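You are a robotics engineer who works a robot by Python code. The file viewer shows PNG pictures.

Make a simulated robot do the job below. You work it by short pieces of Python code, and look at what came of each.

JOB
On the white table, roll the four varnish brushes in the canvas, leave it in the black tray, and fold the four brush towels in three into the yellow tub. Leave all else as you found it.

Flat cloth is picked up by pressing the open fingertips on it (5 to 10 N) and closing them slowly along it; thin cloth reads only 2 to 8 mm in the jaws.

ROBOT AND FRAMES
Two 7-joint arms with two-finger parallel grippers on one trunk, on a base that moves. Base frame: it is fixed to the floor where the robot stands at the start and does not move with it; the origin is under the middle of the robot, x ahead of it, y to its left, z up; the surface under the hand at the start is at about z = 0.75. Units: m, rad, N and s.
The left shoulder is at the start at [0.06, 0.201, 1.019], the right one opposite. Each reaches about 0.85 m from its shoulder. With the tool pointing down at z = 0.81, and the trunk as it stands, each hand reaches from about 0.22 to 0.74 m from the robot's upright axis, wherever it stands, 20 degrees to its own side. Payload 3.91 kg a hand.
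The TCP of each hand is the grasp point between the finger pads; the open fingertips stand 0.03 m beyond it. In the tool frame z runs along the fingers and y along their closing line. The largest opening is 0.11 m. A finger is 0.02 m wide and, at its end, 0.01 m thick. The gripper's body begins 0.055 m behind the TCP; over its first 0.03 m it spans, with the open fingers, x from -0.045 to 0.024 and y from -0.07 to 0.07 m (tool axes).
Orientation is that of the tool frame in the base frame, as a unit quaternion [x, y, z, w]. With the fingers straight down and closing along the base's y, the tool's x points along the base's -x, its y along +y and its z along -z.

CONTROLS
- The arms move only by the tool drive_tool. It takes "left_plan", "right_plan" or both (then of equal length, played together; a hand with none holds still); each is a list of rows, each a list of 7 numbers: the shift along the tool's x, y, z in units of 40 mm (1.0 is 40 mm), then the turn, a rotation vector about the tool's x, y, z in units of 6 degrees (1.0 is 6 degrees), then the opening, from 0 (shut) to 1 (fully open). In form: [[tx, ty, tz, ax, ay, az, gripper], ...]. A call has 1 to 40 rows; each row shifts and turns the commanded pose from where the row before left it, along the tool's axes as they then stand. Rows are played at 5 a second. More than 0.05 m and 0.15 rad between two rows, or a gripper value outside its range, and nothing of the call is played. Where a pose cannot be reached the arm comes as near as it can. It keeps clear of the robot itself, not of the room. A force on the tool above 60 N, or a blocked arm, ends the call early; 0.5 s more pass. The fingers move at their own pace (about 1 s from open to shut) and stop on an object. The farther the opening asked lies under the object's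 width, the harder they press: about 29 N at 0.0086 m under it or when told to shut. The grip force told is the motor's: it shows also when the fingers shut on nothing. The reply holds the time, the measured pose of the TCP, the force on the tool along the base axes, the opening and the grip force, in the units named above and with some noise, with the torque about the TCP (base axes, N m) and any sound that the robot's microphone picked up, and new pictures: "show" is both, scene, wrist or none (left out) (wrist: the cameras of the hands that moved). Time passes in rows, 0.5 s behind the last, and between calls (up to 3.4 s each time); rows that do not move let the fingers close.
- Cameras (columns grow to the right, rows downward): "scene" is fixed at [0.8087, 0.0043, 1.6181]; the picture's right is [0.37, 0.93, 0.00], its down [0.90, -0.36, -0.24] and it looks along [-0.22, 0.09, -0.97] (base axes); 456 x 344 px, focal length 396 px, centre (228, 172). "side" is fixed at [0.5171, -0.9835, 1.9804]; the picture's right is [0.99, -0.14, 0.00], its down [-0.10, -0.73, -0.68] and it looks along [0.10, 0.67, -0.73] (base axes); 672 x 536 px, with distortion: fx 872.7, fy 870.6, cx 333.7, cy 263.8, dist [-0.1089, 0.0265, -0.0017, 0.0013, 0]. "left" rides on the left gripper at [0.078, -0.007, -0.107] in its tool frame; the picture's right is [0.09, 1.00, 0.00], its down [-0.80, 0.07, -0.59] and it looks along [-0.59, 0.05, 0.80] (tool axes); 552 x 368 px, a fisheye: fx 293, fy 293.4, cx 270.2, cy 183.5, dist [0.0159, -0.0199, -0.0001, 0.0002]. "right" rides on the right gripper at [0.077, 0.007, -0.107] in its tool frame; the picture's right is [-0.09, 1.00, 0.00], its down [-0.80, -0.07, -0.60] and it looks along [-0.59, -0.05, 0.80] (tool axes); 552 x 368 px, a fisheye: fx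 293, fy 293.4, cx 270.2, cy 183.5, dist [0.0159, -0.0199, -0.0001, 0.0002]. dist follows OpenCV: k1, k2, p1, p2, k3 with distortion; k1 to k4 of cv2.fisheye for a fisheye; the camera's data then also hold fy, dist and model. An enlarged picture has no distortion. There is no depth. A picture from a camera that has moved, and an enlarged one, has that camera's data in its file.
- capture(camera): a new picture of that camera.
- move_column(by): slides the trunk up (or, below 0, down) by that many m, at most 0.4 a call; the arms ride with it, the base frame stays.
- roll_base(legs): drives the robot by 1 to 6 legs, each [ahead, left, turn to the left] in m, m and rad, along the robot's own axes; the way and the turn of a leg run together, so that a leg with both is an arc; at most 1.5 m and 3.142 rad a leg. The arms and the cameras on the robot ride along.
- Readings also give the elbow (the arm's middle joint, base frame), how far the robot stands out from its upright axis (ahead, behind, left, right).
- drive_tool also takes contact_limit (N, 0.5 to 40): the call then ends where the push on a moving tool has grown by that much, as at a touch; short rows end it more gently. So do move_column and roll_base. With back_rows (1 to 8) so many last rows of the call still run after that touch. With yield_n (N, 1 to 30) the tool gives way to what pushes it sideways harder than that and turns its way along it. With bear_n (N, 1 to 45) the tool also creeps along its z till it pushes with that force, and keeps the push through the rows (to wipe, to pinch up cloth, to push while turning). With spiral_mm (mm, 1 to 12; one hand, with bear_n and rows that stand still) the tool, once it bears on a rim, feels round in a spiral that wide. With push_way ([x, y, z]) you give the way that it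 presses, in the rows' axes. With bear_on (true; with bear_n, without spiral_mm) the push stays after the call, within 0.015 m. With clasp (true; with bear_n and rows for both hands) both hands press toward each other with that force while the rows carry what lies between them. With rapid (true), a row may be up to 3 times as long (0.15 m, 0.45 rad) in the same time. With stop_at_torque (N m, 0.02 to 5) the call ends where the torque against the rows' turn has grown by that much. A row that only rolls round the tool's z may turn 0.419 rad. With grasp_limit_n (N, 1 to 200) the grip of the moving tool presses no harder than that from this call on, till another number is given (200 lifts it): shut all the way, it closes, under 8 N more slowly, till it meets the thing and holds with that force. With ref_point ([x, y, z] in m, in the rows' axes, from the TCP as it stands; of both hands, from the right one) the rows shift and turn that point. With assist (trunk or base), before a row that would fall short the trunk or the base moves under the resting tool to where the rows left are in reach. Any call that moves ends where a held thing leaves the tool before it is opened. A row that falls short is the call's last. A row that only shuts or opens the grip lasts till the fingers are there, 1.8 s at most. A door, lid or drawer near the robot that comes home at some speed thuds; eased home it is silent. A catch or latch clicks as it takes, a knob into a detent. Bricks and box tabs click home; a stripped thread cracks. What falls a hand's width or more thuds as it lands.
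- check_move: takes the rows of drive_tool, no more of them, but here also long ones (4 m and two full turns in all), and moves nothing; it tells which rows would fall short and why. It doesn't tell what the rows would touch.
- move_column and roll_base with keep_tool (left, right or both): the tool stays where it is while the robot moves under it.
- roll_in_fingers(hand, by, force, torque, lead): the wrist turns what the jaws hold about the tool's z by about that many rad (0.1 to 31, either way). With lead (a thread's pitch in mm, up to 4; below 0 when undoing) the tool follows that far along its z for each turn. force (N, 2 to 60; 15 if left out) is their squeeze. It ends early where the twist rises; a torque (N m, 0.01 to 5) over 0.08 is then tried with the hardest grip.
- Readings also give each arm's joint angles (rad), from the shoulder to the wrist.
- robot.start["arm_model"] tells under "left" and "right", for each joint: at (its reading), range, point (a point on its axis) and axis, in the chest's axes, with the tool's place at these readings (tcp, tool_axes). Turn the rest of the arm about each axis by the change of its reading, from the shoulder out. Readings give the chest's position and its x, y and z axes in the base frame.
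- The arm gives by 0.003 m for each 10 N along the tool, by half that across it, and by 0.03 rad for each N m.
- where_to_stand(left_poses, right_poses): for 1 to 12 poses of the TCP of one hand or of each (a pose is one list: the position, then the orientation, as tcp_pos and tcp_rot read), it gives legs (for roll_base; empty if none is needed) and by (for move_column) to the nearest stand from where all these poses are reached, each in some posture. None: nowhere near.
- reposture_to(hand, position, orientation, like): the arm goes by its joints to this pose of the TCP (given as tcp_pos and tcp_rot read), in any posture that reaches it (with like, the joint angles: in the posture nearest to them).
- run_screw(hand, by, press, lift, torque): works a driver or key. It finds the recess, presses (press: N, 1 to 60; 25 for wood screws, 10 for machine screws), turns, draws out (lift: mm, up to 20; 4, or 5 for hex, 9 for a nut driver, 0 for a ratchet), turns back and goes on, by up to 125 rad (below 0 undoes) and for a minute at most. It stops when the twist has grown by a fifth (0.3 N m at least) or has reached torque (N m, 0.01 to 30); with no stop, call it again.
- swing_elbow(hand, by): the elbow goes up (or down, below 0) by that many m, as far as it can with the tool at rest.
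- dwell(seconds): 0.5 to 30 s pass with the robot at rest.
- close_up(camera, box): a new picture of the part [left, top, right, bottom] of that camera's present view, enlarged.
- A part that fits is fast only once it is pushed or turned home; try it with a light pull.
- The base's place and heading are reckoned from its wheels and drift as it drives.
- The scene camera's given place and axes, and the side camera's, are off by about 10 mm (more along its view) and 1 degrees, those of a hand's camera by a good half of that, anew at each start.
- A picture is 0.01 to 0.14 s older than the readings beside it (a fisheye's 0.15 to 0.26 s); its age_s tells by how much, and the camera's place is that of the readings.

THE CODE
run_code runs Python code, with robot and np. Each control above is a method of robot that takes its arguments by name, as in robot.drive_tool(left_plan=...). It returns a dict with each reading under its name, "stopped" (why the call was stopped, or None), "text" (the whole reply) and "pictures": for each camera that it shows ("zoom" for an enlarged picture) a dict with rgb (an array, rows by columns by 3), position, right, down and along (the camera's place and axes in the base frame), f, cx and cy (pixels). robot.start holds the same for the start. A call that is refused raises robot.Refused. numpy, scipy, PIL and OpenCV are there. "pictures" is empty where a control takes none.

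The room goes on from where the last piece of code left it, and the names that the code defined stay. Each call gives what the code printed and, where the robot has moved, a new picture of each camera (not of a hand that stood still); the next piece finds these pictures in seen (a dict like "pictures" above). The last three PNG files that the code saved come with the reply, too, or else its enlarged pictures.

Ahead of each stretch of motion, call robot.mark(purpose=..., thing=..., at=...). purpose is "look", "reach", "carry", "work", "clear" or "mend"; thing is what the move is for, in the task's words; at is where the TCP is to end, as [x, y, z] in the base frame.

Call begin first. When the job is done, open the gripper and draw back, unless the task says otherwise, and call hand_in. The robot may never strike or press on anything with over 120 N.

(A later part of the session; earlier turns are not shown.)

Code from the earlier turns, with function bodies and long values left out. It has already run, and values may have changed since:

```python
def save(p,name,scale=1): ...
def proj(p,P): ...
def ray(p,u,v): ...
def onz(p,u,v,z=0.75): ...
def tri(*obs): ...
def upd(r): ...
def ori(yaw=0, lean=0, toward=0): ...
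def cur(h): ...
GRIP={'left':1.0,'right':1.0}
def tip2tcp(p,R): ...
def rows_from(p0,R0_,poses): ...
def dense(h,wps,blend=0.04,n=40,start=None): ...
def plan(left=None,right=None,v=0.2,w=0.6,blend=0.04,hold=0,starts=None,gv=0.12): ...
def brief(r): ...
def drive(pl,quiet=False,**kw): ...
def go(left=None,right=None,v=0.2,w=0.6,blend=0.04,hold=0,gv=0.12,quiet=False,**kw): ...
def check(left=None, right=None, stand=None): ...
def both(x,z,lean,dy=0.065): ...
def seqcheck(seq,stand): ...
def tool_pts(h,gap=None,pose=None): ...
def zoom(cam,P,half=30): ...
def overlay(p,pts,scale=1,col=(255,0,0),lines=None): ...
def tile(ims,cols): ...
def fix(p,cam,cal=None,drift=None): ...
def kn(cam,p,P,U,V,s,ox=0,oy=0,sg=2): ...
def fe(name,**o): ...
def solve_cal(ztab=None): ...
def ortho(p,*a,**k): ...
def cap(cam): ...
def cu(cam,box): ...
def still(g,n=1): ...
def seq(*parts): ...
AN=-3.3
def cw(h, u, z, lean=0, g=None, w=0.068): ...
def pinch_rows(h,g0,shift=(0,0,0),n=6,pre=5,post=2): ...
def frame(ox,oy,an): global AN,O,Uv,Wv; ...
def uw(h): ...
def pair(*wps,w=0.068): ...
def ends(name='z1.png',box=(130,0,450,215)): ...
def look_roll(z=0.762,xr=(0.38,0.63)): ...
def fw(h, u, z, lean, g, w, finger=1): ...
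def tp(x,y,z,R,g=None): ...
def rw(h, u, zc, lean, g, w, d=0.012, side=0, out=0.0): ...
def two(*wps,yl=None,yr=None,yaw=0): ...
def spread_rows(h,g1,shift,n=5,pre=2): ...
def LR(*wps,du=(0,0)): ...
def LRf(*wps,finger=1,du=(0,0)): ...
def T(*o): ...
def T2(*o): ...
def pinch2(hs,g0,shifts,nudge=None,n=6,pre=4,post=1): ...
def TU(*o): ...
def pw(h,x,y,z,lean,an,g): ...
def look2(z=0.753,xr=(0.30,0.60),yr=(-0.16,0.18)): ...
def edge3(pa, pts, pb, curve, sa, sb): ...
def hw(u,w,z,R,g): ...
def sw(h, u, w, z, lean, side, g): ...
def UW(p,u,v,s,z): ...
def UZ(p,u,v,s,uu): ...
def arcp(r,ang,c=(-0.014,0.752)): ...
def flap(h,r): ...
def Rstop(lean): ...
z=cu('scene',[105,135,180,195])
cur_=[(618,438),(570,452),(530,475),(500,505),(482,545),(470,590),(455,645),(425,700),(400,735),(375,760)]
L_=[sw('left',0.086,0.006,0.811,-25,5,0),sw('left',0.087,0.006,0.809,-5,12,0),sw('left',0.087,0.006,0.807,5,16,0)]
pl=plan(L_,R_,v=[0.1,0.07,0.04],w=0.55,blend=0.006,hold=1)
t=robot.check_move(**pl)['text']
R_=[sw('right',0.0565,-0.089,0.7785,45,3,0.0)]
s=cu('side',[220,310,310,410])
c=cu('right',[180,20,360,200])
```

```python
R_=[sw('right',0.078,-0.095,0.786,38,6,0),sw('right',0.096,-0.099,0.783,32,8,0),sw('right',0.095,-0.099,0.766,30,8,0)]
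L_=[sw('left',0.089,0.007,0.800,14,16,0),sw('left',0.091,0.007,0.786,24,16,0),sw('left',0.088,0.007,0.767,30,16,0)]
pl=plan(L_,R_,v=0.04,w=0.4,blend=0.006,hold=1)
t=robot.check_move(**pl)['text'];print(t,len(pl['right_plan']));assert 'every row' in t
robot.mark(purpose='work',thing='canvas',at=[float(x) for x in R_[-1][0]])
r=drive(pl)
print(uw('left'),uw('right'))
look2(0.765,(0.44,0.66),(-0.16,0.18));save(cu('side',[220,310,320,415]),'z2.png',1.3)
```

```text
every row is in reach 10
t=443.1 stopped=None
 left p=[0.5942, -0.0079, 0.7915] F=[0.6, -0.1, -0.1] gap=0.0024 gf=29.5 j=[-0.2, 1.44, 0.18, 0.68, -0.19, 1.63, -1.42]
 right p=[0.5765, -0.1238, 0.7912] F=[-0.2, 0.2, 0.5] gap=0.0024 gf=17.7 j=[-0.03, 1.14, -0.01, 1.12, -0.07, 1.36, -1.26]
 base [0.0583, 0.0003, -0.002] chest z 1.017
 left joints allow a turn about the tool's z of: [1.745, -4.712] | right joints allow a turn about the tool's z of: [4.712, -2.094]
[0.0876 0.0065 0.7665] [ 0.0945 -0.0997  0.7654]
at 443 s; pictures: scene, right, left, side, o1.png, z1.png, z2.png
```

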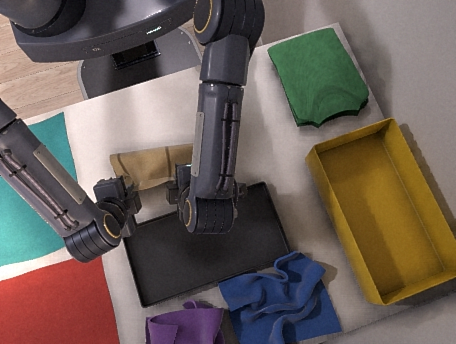

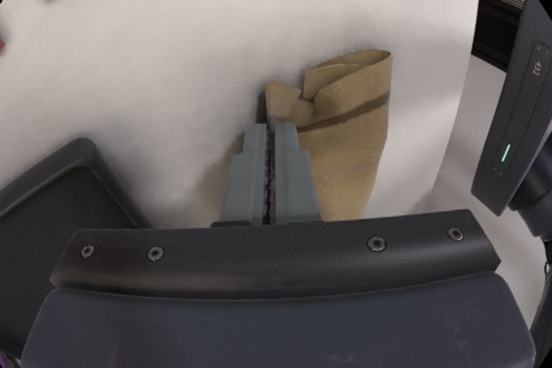

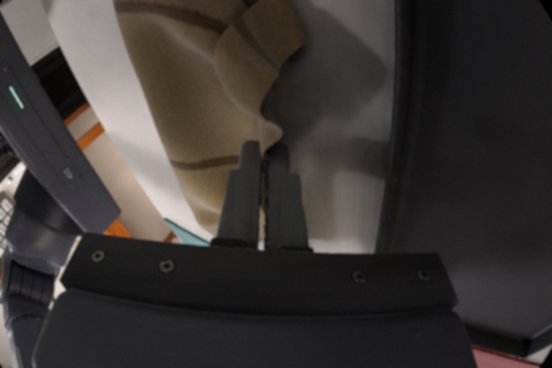

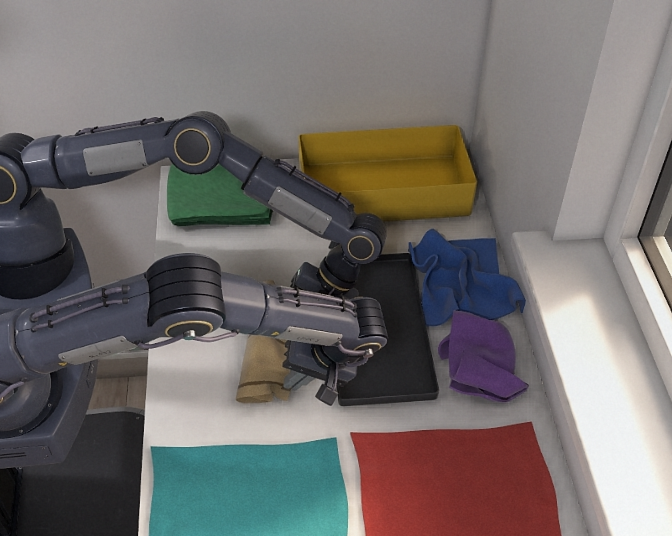

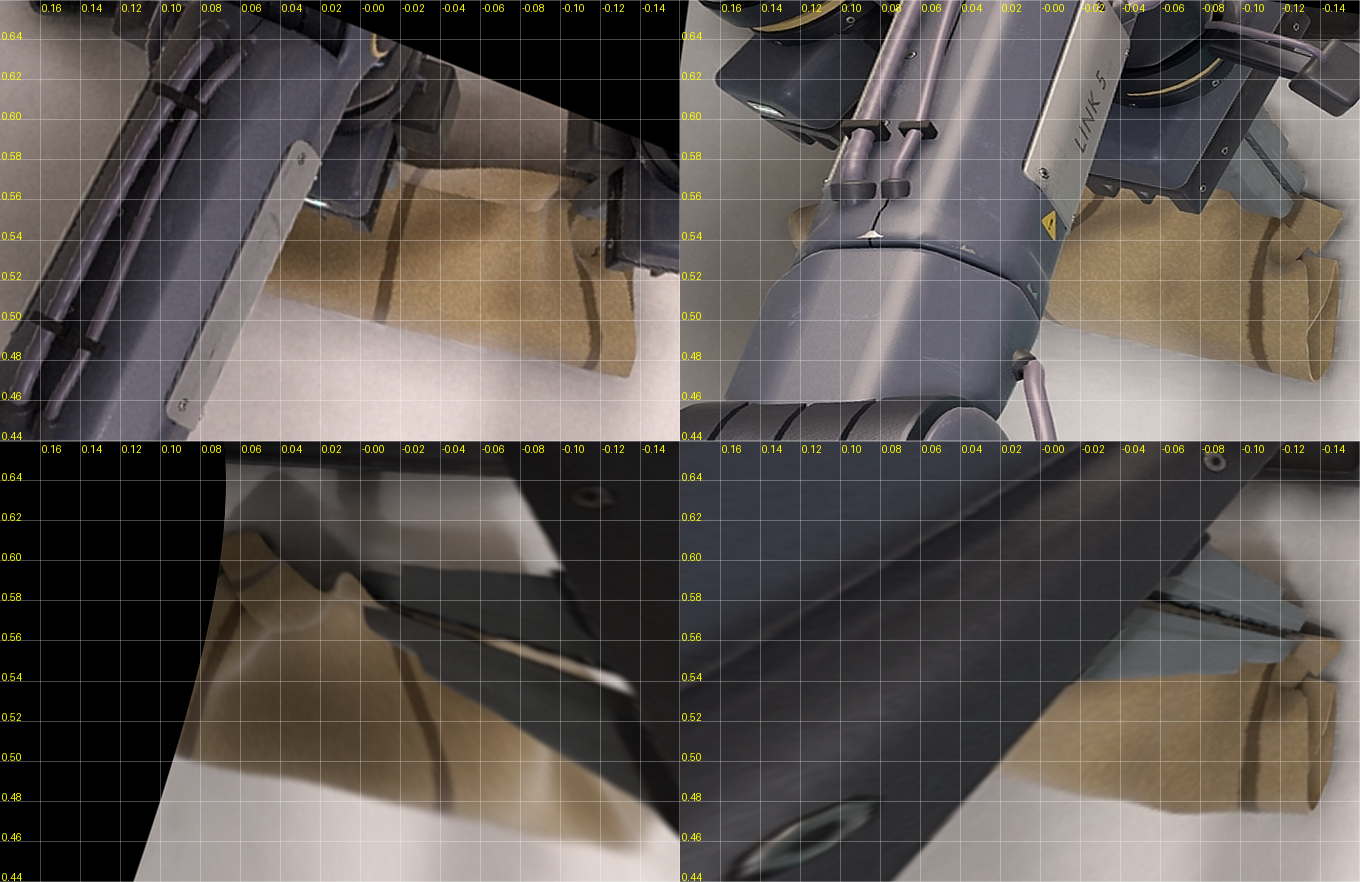

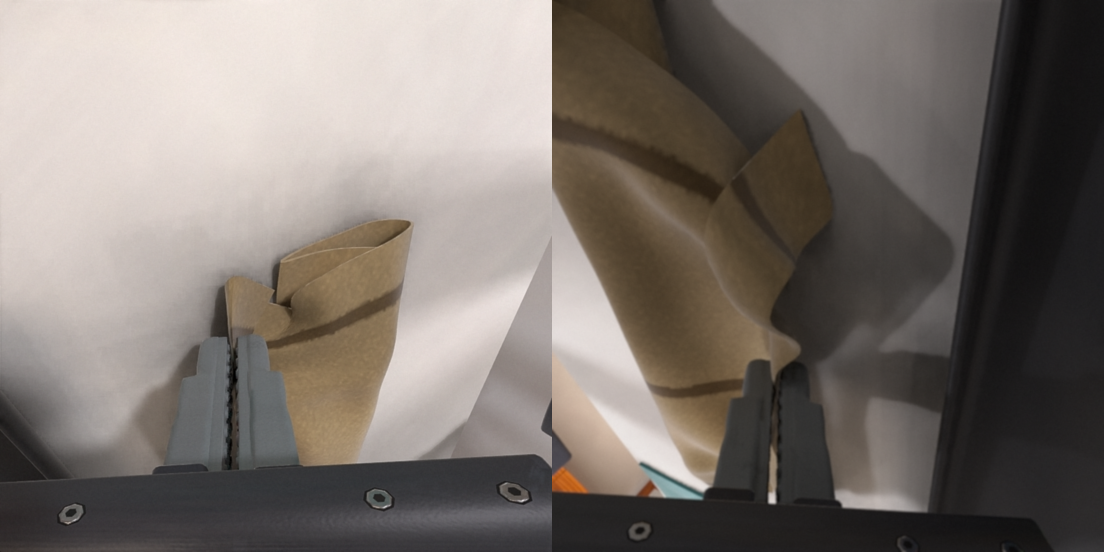

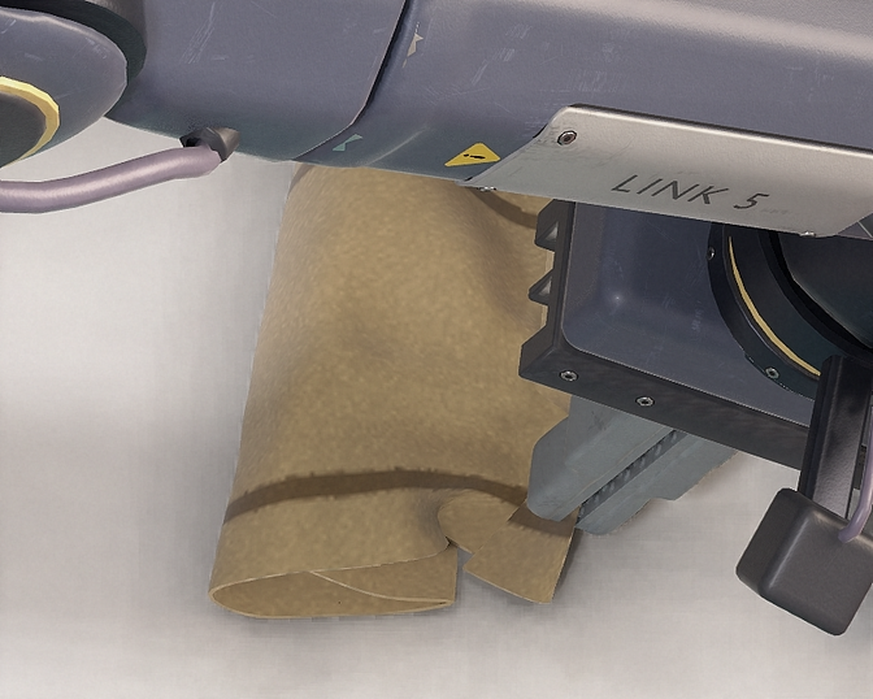

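```python
R_=[sw('right',0.095,-0.099,0.7665,30,8,0.014),sw('right',0.112,-0.100,0.795,28,8,0.02),sw('right',0.095,-0.085,0.83,5,3,0.05)]
L_=[sw('left',0.088,0.007,0.768,30,16,0.014),sw('left',0.105,0.014,0.797,28,14,0.02),sw('left',0.095,0.065,0.83,5,3,0.05)]
pl=plan(L_,R_,v=[0.03,0.07,0.12],w=0.5,gv=0.04,blend=0.006,hold=1)
t=robot.check_move(**pl)['text'];print(t,len(pl['right_plan']));assert 'every row' in t
robot.mark(purpose='clear',thing='canvas',at=[float(x) for x in R_[-1][0]])
r=drive(pl)
print(uw('left'),uw('right'))
look2(0.76,(0.44,0.66),(-0.17,0.17))
a=cap('left');c=cap('right');save(a,'z2.png',2);save(c,'z3.png',2)
```

```text
every row is in reach 11
t=445.6 stopped=None
 left p=[0.6003, 0.0453, 0.86] F=[0.2, -0.2, -0.4] gap=0.0504 gf=0.0 j=[-0.26, 0.97, 0.07, 1.28, -0.36, 1.11, -1.26]
 right p=[0.5684, -0.1041, 0.8603] F=[0.3, -0.2, 0.1] gap=0.0500 gf=0.1 j=[-0.27, 0.82, -0.1, 1.52, -0.22, 0.95, -1.02]
 base [0.0583, 0.0003, -0.002] chest z 1.017
 left joints allow a turn about the tool's z of: [1.92, -5.061] | right joints allow a turn about the tool's z of: [4.887, -2.443]
[0.0949 0.0653 0.8302] [ 0.0947 -0.0841  0.8305]
at 446 s; pictures: scene, right, left, side, z1.png, z2.png, z3.png
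```

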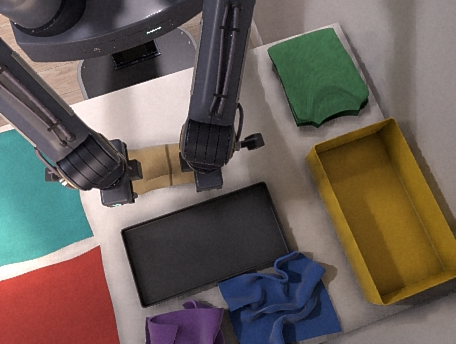

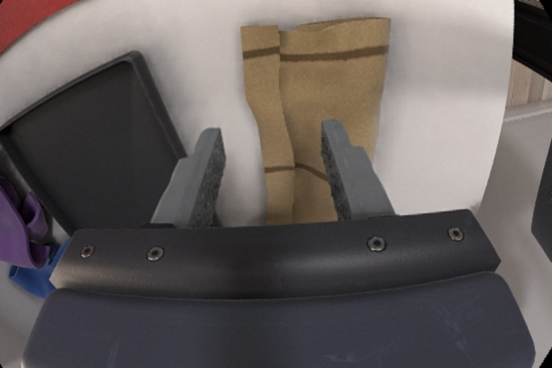

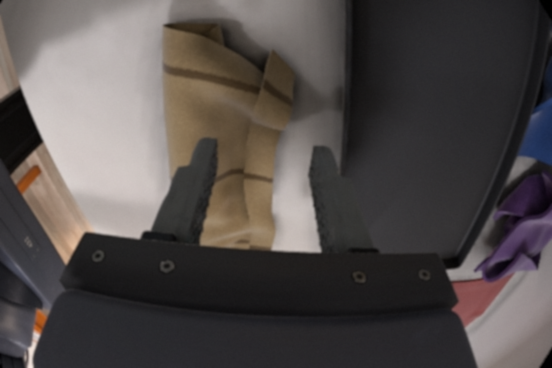

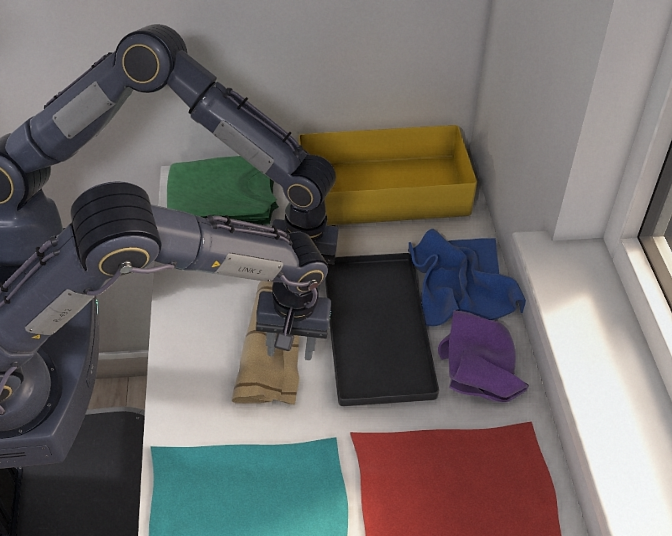

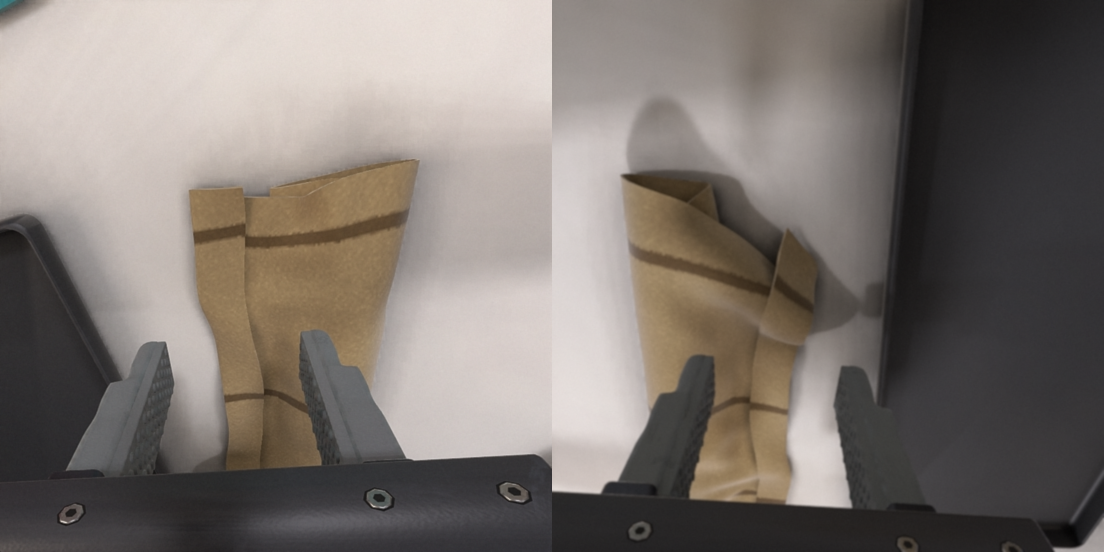

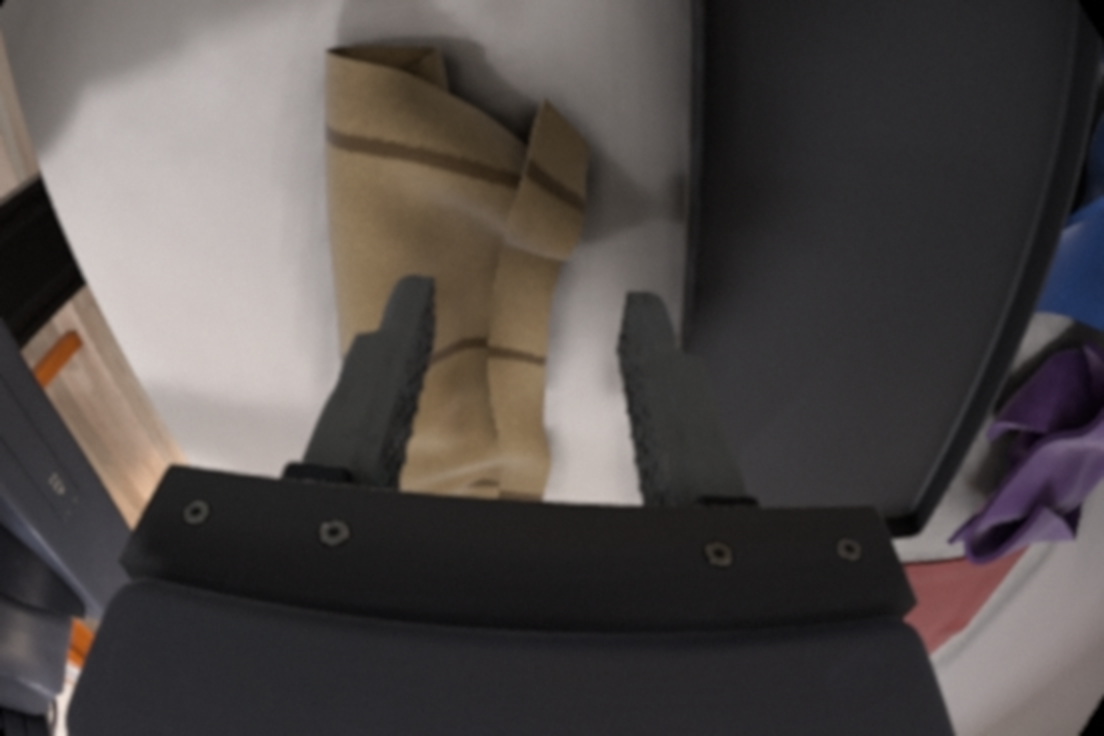

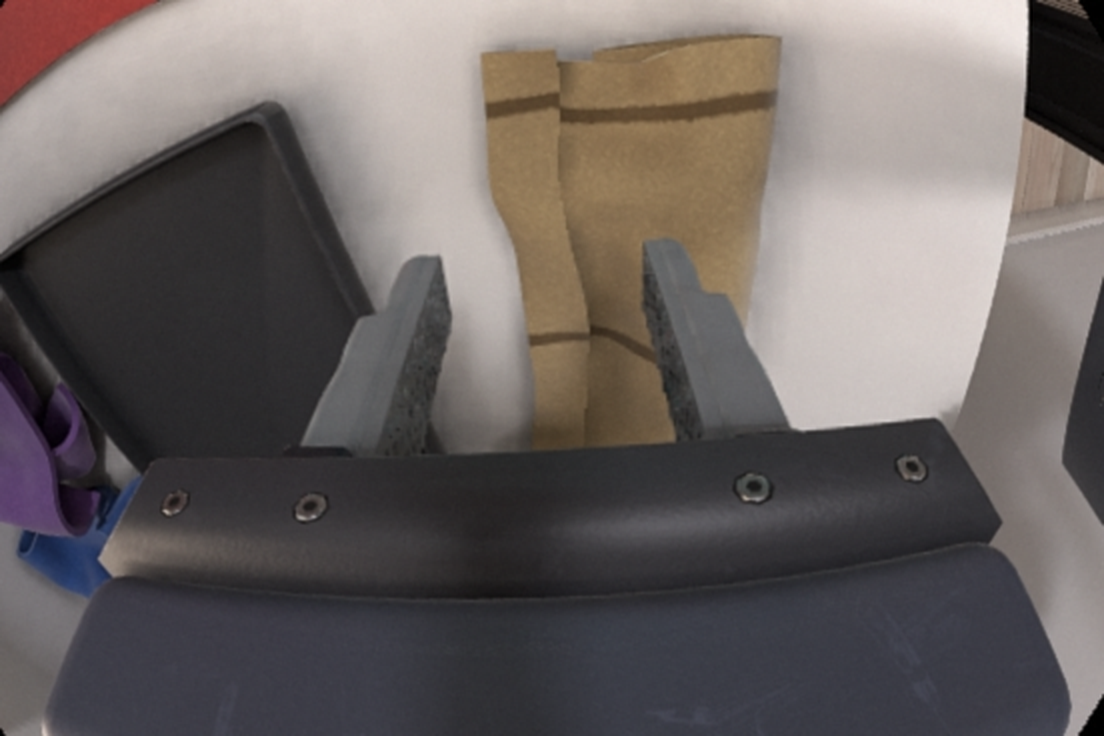

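View /workdir/runs/start0/o1.png

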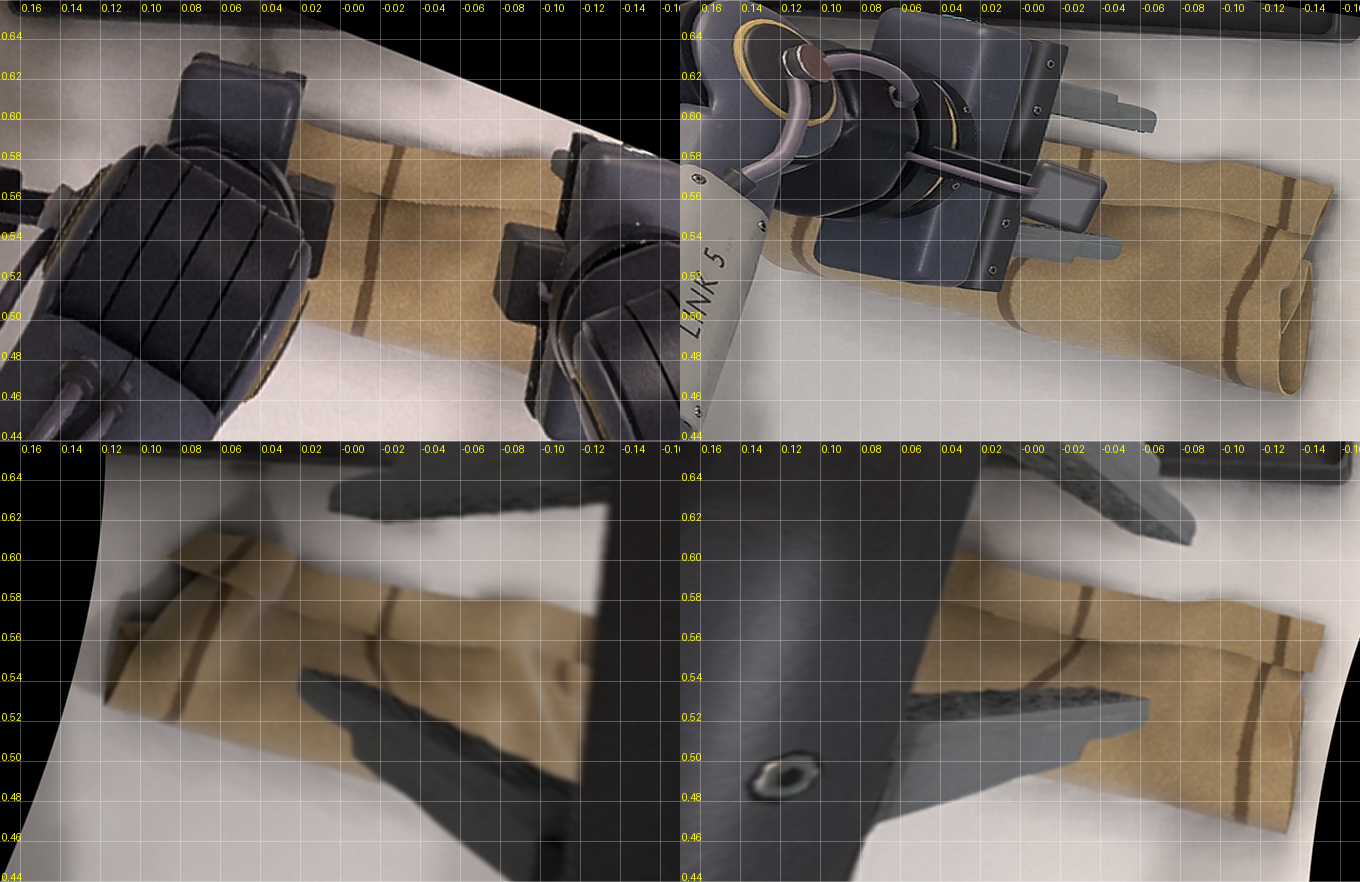

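```python
a=cu('left',[150,10,330,260]);c=cu('right',[220,5,410,235]);save(a,'z1.png',1.7);save(c,'z2.png',1.7)
z=cu('scene',[125,135,200,200]);save(z,'z3.png',1.8)
```

```text
at 446 s; pictures: z1.png, z2.png, z3.png
```

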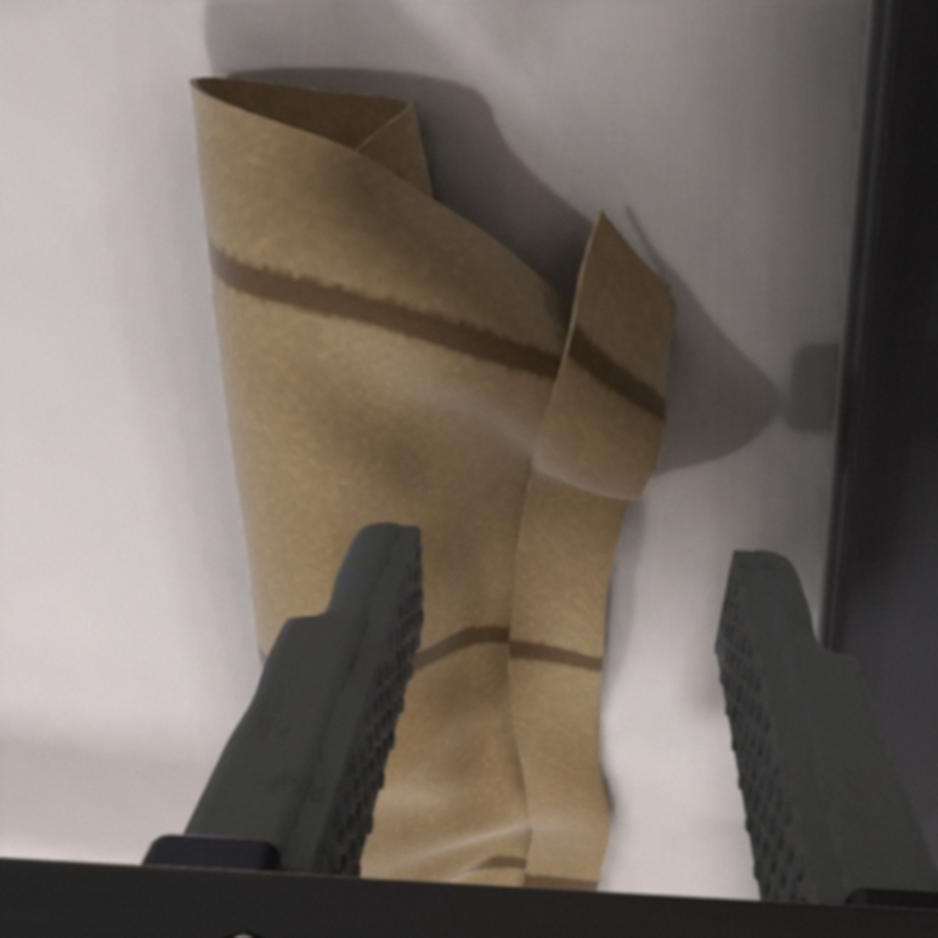

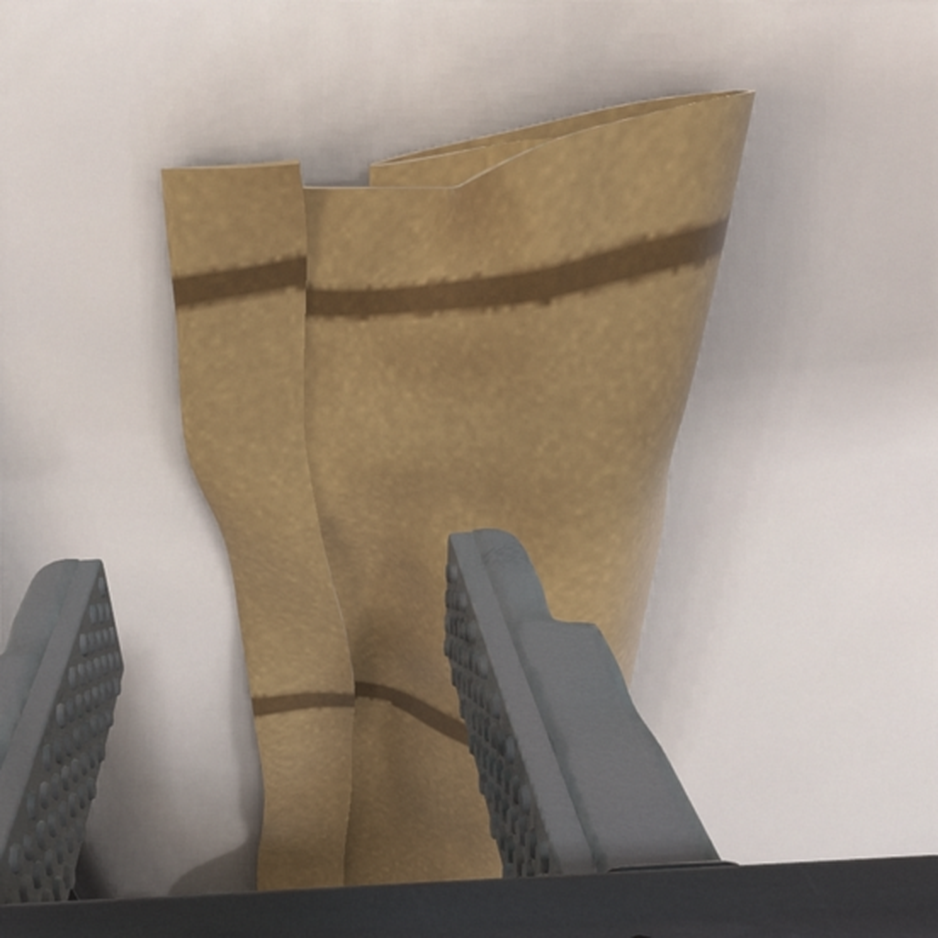

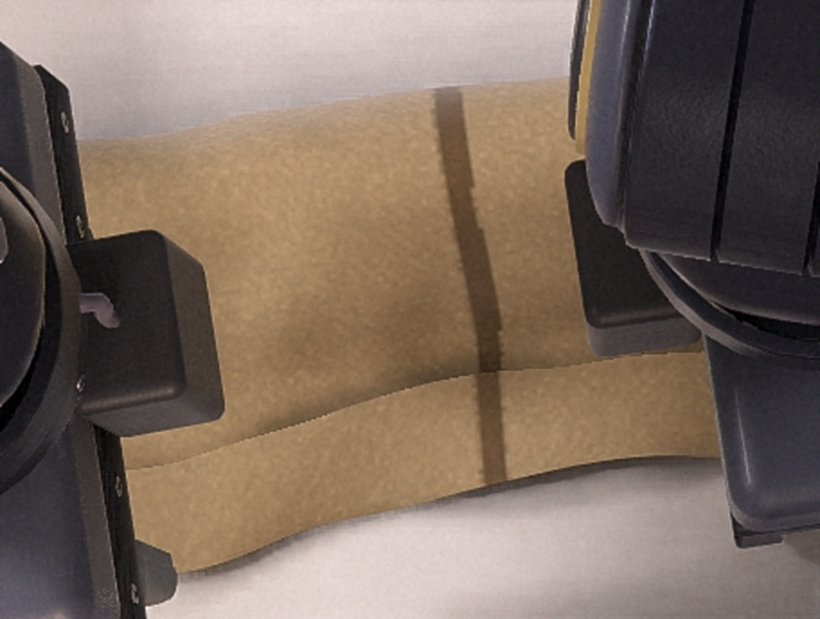

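```python
print('hem mid',TU((a,511,648,1.7),(c,354,699,1.7)),'apex mid',TU((a,602,664,1.7),(c,254,708,1.7)))
print('profile');edge3(a,[(505,635),(480,634),(455,643),(435,653),(420,660)],z,[(447,90),(456,170),(470,240),(485,310),(490,370)],1.7,1.8)
s=cu('side',[220,310,320,415])
print('profile2');edge3(c,[(360,689),(385,693),(410,705),(440,722),(462,733)],z,[(447,90),(456,170),(470,240),(485,310),(490,370)],1.7,1.8)
print('R stripe hem edge',TU((a,527,881,1.7),(c,305,270,1.7)),'apex',TU((a,597,886,1.7),(c,175,293,1.7)))
for nm,(u,v) in dict(corner=(602,211),apexcorner=(674,295),stripe_e=(572,338),stripe_a=(666,410),peak_e=(533,468),peak_a=(640,497),e2=(518,540),a2=(615,550),farloop=(413,102),near=(192,80),near2=(212,258),near3=(245,530)).items():
    print(nm,[UW(a,u,v,1.7,zz).tolist() for zz in(0.755,0.765,0.78)])
for nm,(u,v) in dict(corner=(299,164),apexcorner=(163,170),e1=(304,430),e2=(325,560),farloop=(371,166),near=(754,92),near2=(725,240),near3=(672,470),near4=(640,660)).items():
    print('R',nm,[UW(c,u,v,1.7,zz).tolist() for zz in(0.755,0.765,0.78)])
save(s,'z1.png',1.4)
```

```text
hem mid (array([ 0.0746, -0.0084,  0.7556]), [0.4, 0.5]) apex mid (array([ 0.1007, -0.0098,  0.7563]), [0.7, 0.8])
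profile
[ 0.0715 -0.0076  0.7514] [1.1, 1.3]
[ 0.065  -0.0072  0.7524] [0.0, 0.0]
[ 0.0592 -0.0062  0.759 ] [0.0, 0.0]
[ 0.0549 -0.006   0.7646] [0.0, 0.1]
[ 0.0515 -0.006   0.7684] [0.1, 0.1]
profile2
[ 0.0717 -0.0078  0.751 ] [1.9, 2.0]
[ 0.0662 -0.0072  0.7529] [0.0, 0.0]
[ 0.0605 -0.0064  0.7582] [0.1, 0.1]
[ 0.0543 -0.0059  0.7661] [0.0, 0.0]
[ 0.0499 -0.0059  0.7714] [0.0, 0.0]
R stripe hem edge (array([ 0.0819, -0.1129,  0.755 ]), [0.1, 0.1]) apex (array([ 0.1071, -0.1112,  0.7548]), [0.8, 1.5])
corner [[0.0909, 0.1069, 0.755], [0.0916, 0.1094, 0.765], [0.0926, 0.113, 0.78]]
apexcorner [[0.1076, 0.092, 0.755], [0.1074, 0.0951, 0.765], [0.1072, 0.0998, 0.78]]
stripe_e [[0.0864, 0.0805, 0.755], [0.0873, 0.0842, 0.765], [0.0886, 0.0897, 0.78]]
stripe_a [[0.109, 0.0662, 0.755], [0.1088, 0.0706, 0.765], [0.1085, 0.0772, 0.78]]
peak_e [[0.0787, 0.0478, 0.755], [0.08, 0.0531, 0.765], [0.0819, 0.061, 0.78]]
peak_a [[0.1055, 0.0431, 0.755], [0.1054, 0.0487, 0.765], [0.1054, 0.0569, 0.78]]
e2 [[0.0755, 0.0269, 0.755], [0.0769, 0.0332, 0.765], [0.079, 0.0426, 0.78]]
a2 [[0.1007, 0.0271, 0.755], [0.1009, 0.0334, 0.765], [0.1012, 0.0429, 0.78]]
farloop [[0.0529, 0.1228, 0.755], [0.0554, 0.1245, 0.765], [0.0591, 0.127, 0.78]]
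near [[0.0093, 0.1228, 0.755], [0.014, 0.1244, 0.765], [0.0209, 0.1269, 0.78]]
near2 [[0.007, 0.0895, 0.755], [0.0117, 0.0928, 0.765], [0.0188, 0.0977, 0.78]]
near3 [[0.0028, 0.0205, 0.755], [0.0077, 0.0271, 0.765], [0.0152, 0.037, 0.78]]
R corner [[0.082, -0.1309, 0.755], [0.083, -0.1324, 0.765], [0.0846, -0.1347, 0.78]]
R apexcorner [[0.1068, -0.1322, 0.755], [0.1066, -0.1336, 0.765], [0.1064, -0.1359, 0.78]]
R e1 [[0.0839, -0.0813, 0.755], [0.0848, -0.0853, 0.765], [0.0862, -0.0912, 0.78]]
R e2 [[0.0806, -0.0496, 0.755], [0.0817, -0.0551, 0.765], [0.0834, -0.0633, 0.78]]
R farloop [[0.0688, -0.1294, 0.755], [0.0704, -0.131, 0.765], [0.0729, -0.1334, 0.78]]
R near [[-0.0016, -0.1348, 0.755], [0.0035, -0.1362, 0.765], [0.0111, -0.1382, 0.78]]
R near2 [[-0.0017, -0.1103, 0.755], [0.0034, -0.1128, 0.765], [0.0111, -0.1166, 0.78]]
R near3 [[0.0002, -0.0626, 0.755], [0.0052, -0.0675, 0.765], [0.0127, -0.0748, 0.78]]
R near4 [[-0.0011, -0.01, 0.755], [0.004, -0.0174, 0.765], [0.0116, -0.0286, 0.78]]
at 446 s; pictures: z1.png
```

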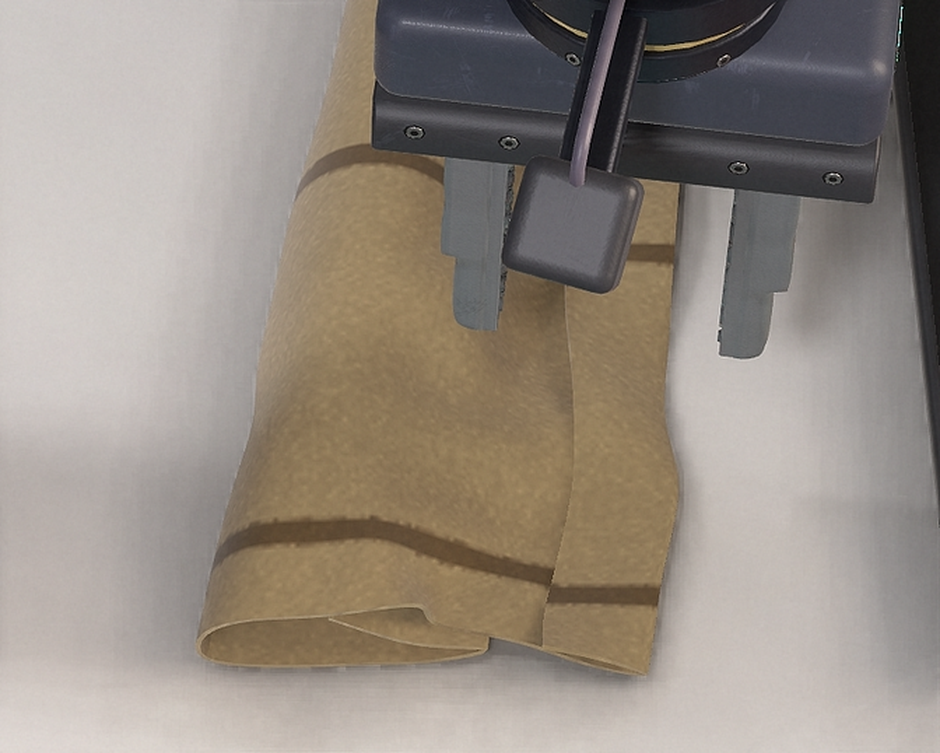

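```python
L_=[sw('left',0.040,0.028,0.812,0,12,0.062),sw('left',0.0315,0.022,0.792,0,14,0.062),sw('left',0.0315,0.022,0.7572,0,14,0.061)]
R_=[sw('right',0.042,-0.066,0.812,0,12,0.068),sw('right',0.033,-0.062,0.792,0,14,0.068),sw('right',0.033,-0.062,0.7572,0,14,0.067)]
pl=plan(L_,R_,v=[0.12,0.07,0.04],w=0.5,blend=0.006,hold=2)
t=robot.check_move(**pl)['text'];print(t,len(pl['right_plan']));assert 'every row' in t
robot.mark(purpose='reach',thing='canvas',at=[float(x) for x in R_[-1][0]])
r=drive(pl)
print(uw('left'),uw('right'));ends();save(cu('side',[220,310,320,415]),'z2.png',1.3);save(cu('scene',[105,125,240,200]),'z3.png',1.8)
```

```text
every row is in reach 12
t=448.1 stopped=None
 left p=[0.5281, 0.0227, 0.7859] F=[0.4, -0.1, 0.3] gap=0.0604 gf=0.0 j=[-0.19, 0.96, 0.1, 1.66, -0.32, 0.62, -1.25]
 right p=[0.5086, -0.0747, 0.7854] F=[-0.1, 0.0, 0.3] gap=0.0662 gf=0.1 j=[-0.21, 0.84, -0.06, 1.87, -0.21, 0.4, -1.0]
 base [0.0583, 0.0003, -0.002] chest z 1.019
 left joints allow a turn about the tool's z of: [2.269, -5.236] | right joints allow a turn about the tool's z of: [5.061, -2.793]
[0.0315 0.0228 0.7567] [ 0.0328 -0.0624  0.7562]
at 448 s; pictures: scene, right, left, side, z1.png, z2.png, z3.png
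```

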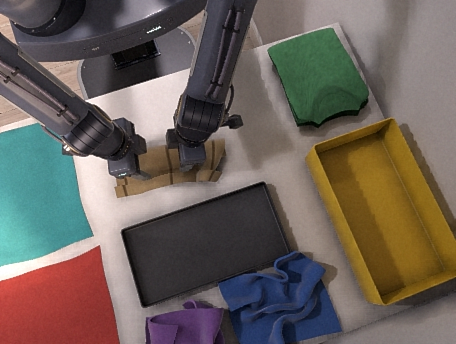

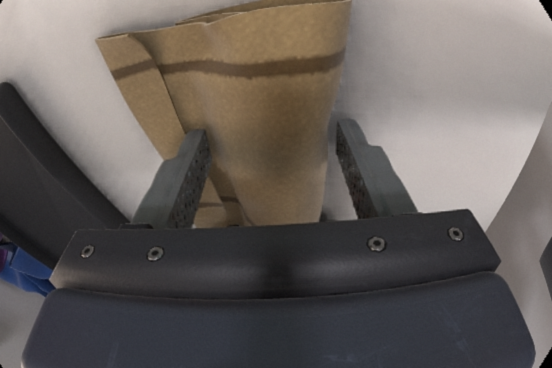

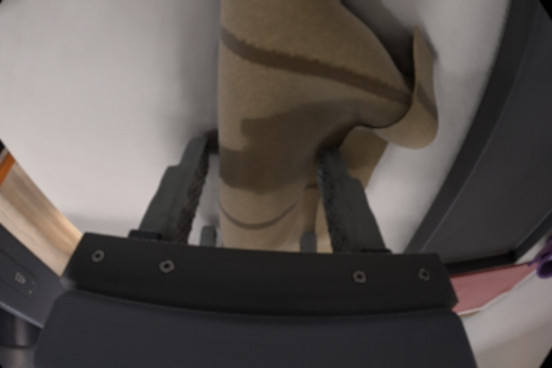

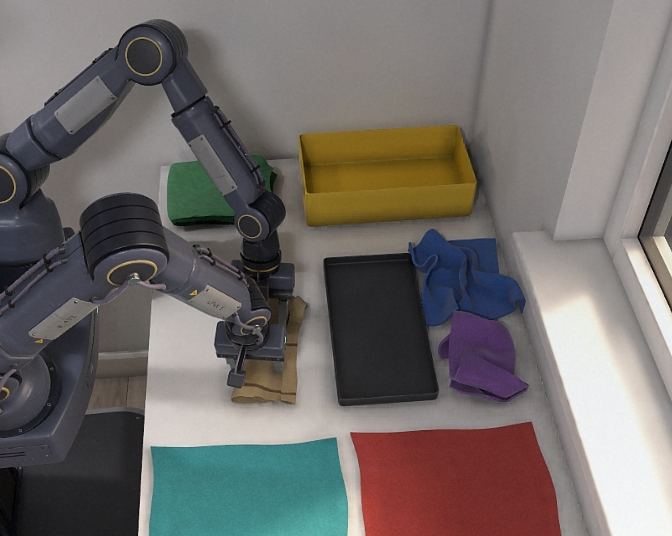

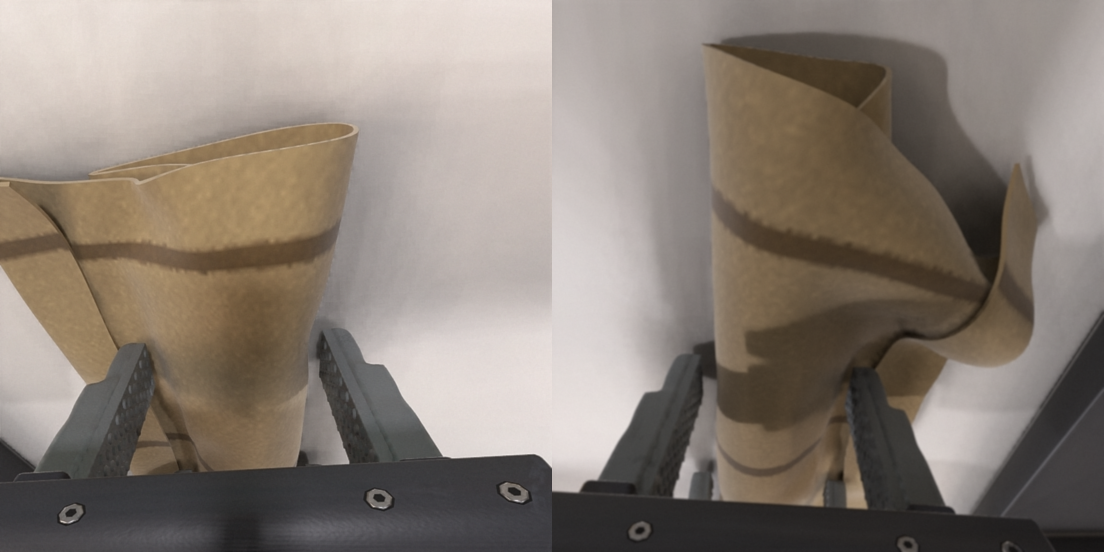

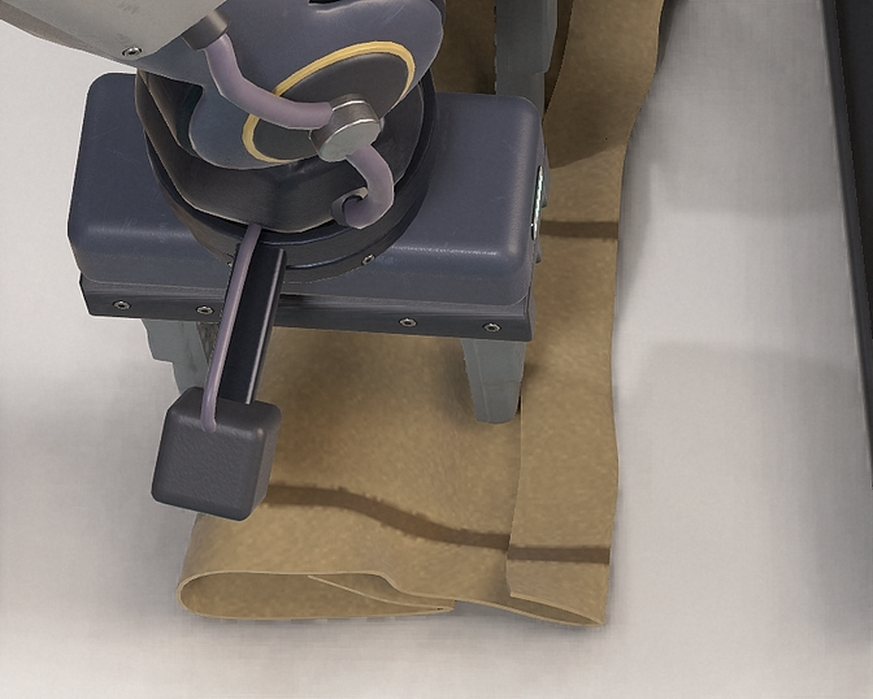

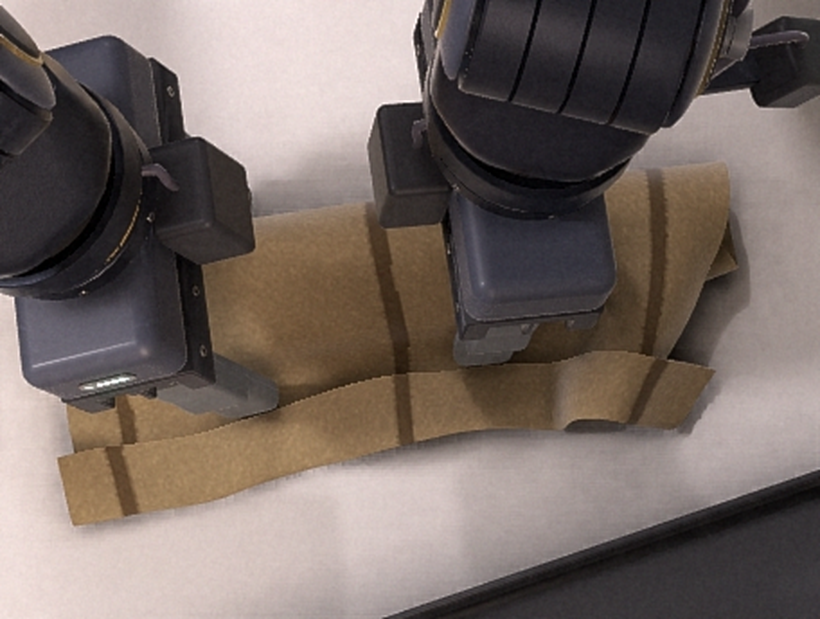

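```python
robot.mark(purpose='reach',thing='canvas',at=[float(x) for x in cur('right')[0]])
rows={h+'_plan':[[0,0,0,0,0,0,float(g/0.11)] for g in gs] for h,gs in(('left',(0.052,0.044,0.036,0.028,0.022,0.022)),('right',(0.056,0.046,0.036,0.028,0.022,0.022)))}
r=drive(rows,grasp_limit_n=5)
print(uw('left'),uw('right'));ends();save(cu('side',[220,310,320,415]),'z2.png',1.3);save(cu('scene',[105,125,240,200]),'z3.png',1.8)
```

```text
t=461.0 stopped=None
 left p=[0.5281, 0.0226, 0.7864] F=[1.3, 0.1, 1.3] gap=0.0408 gf=4.9 j=[-0.19, 0.96, 0.1, 1.66, -0.32, 0.62, -1.25]
 right p=[0.5084, -0.0752, 0.7851] F=[-0.5, -0.5, 0.7] gap=0.0382 gf=3.1 j=[-0.21, 0.84, -0.06, 1.88, -0.22, 0.4, -1.0]
 base [0.0583, 0.0003, -0.002] chest z 1.019
 left joints allow a turn about the tool's z of: [2.269, -5.236] | right joints allow a turn about the tool's z of: [5.061, -2.793]
[0.0316 0.0227 0.7573] [ 0.0328 -0.0629  0.7559]
at 461 s; pictures: scene, right, left, side, z1.png, z2.png, z3.png
```

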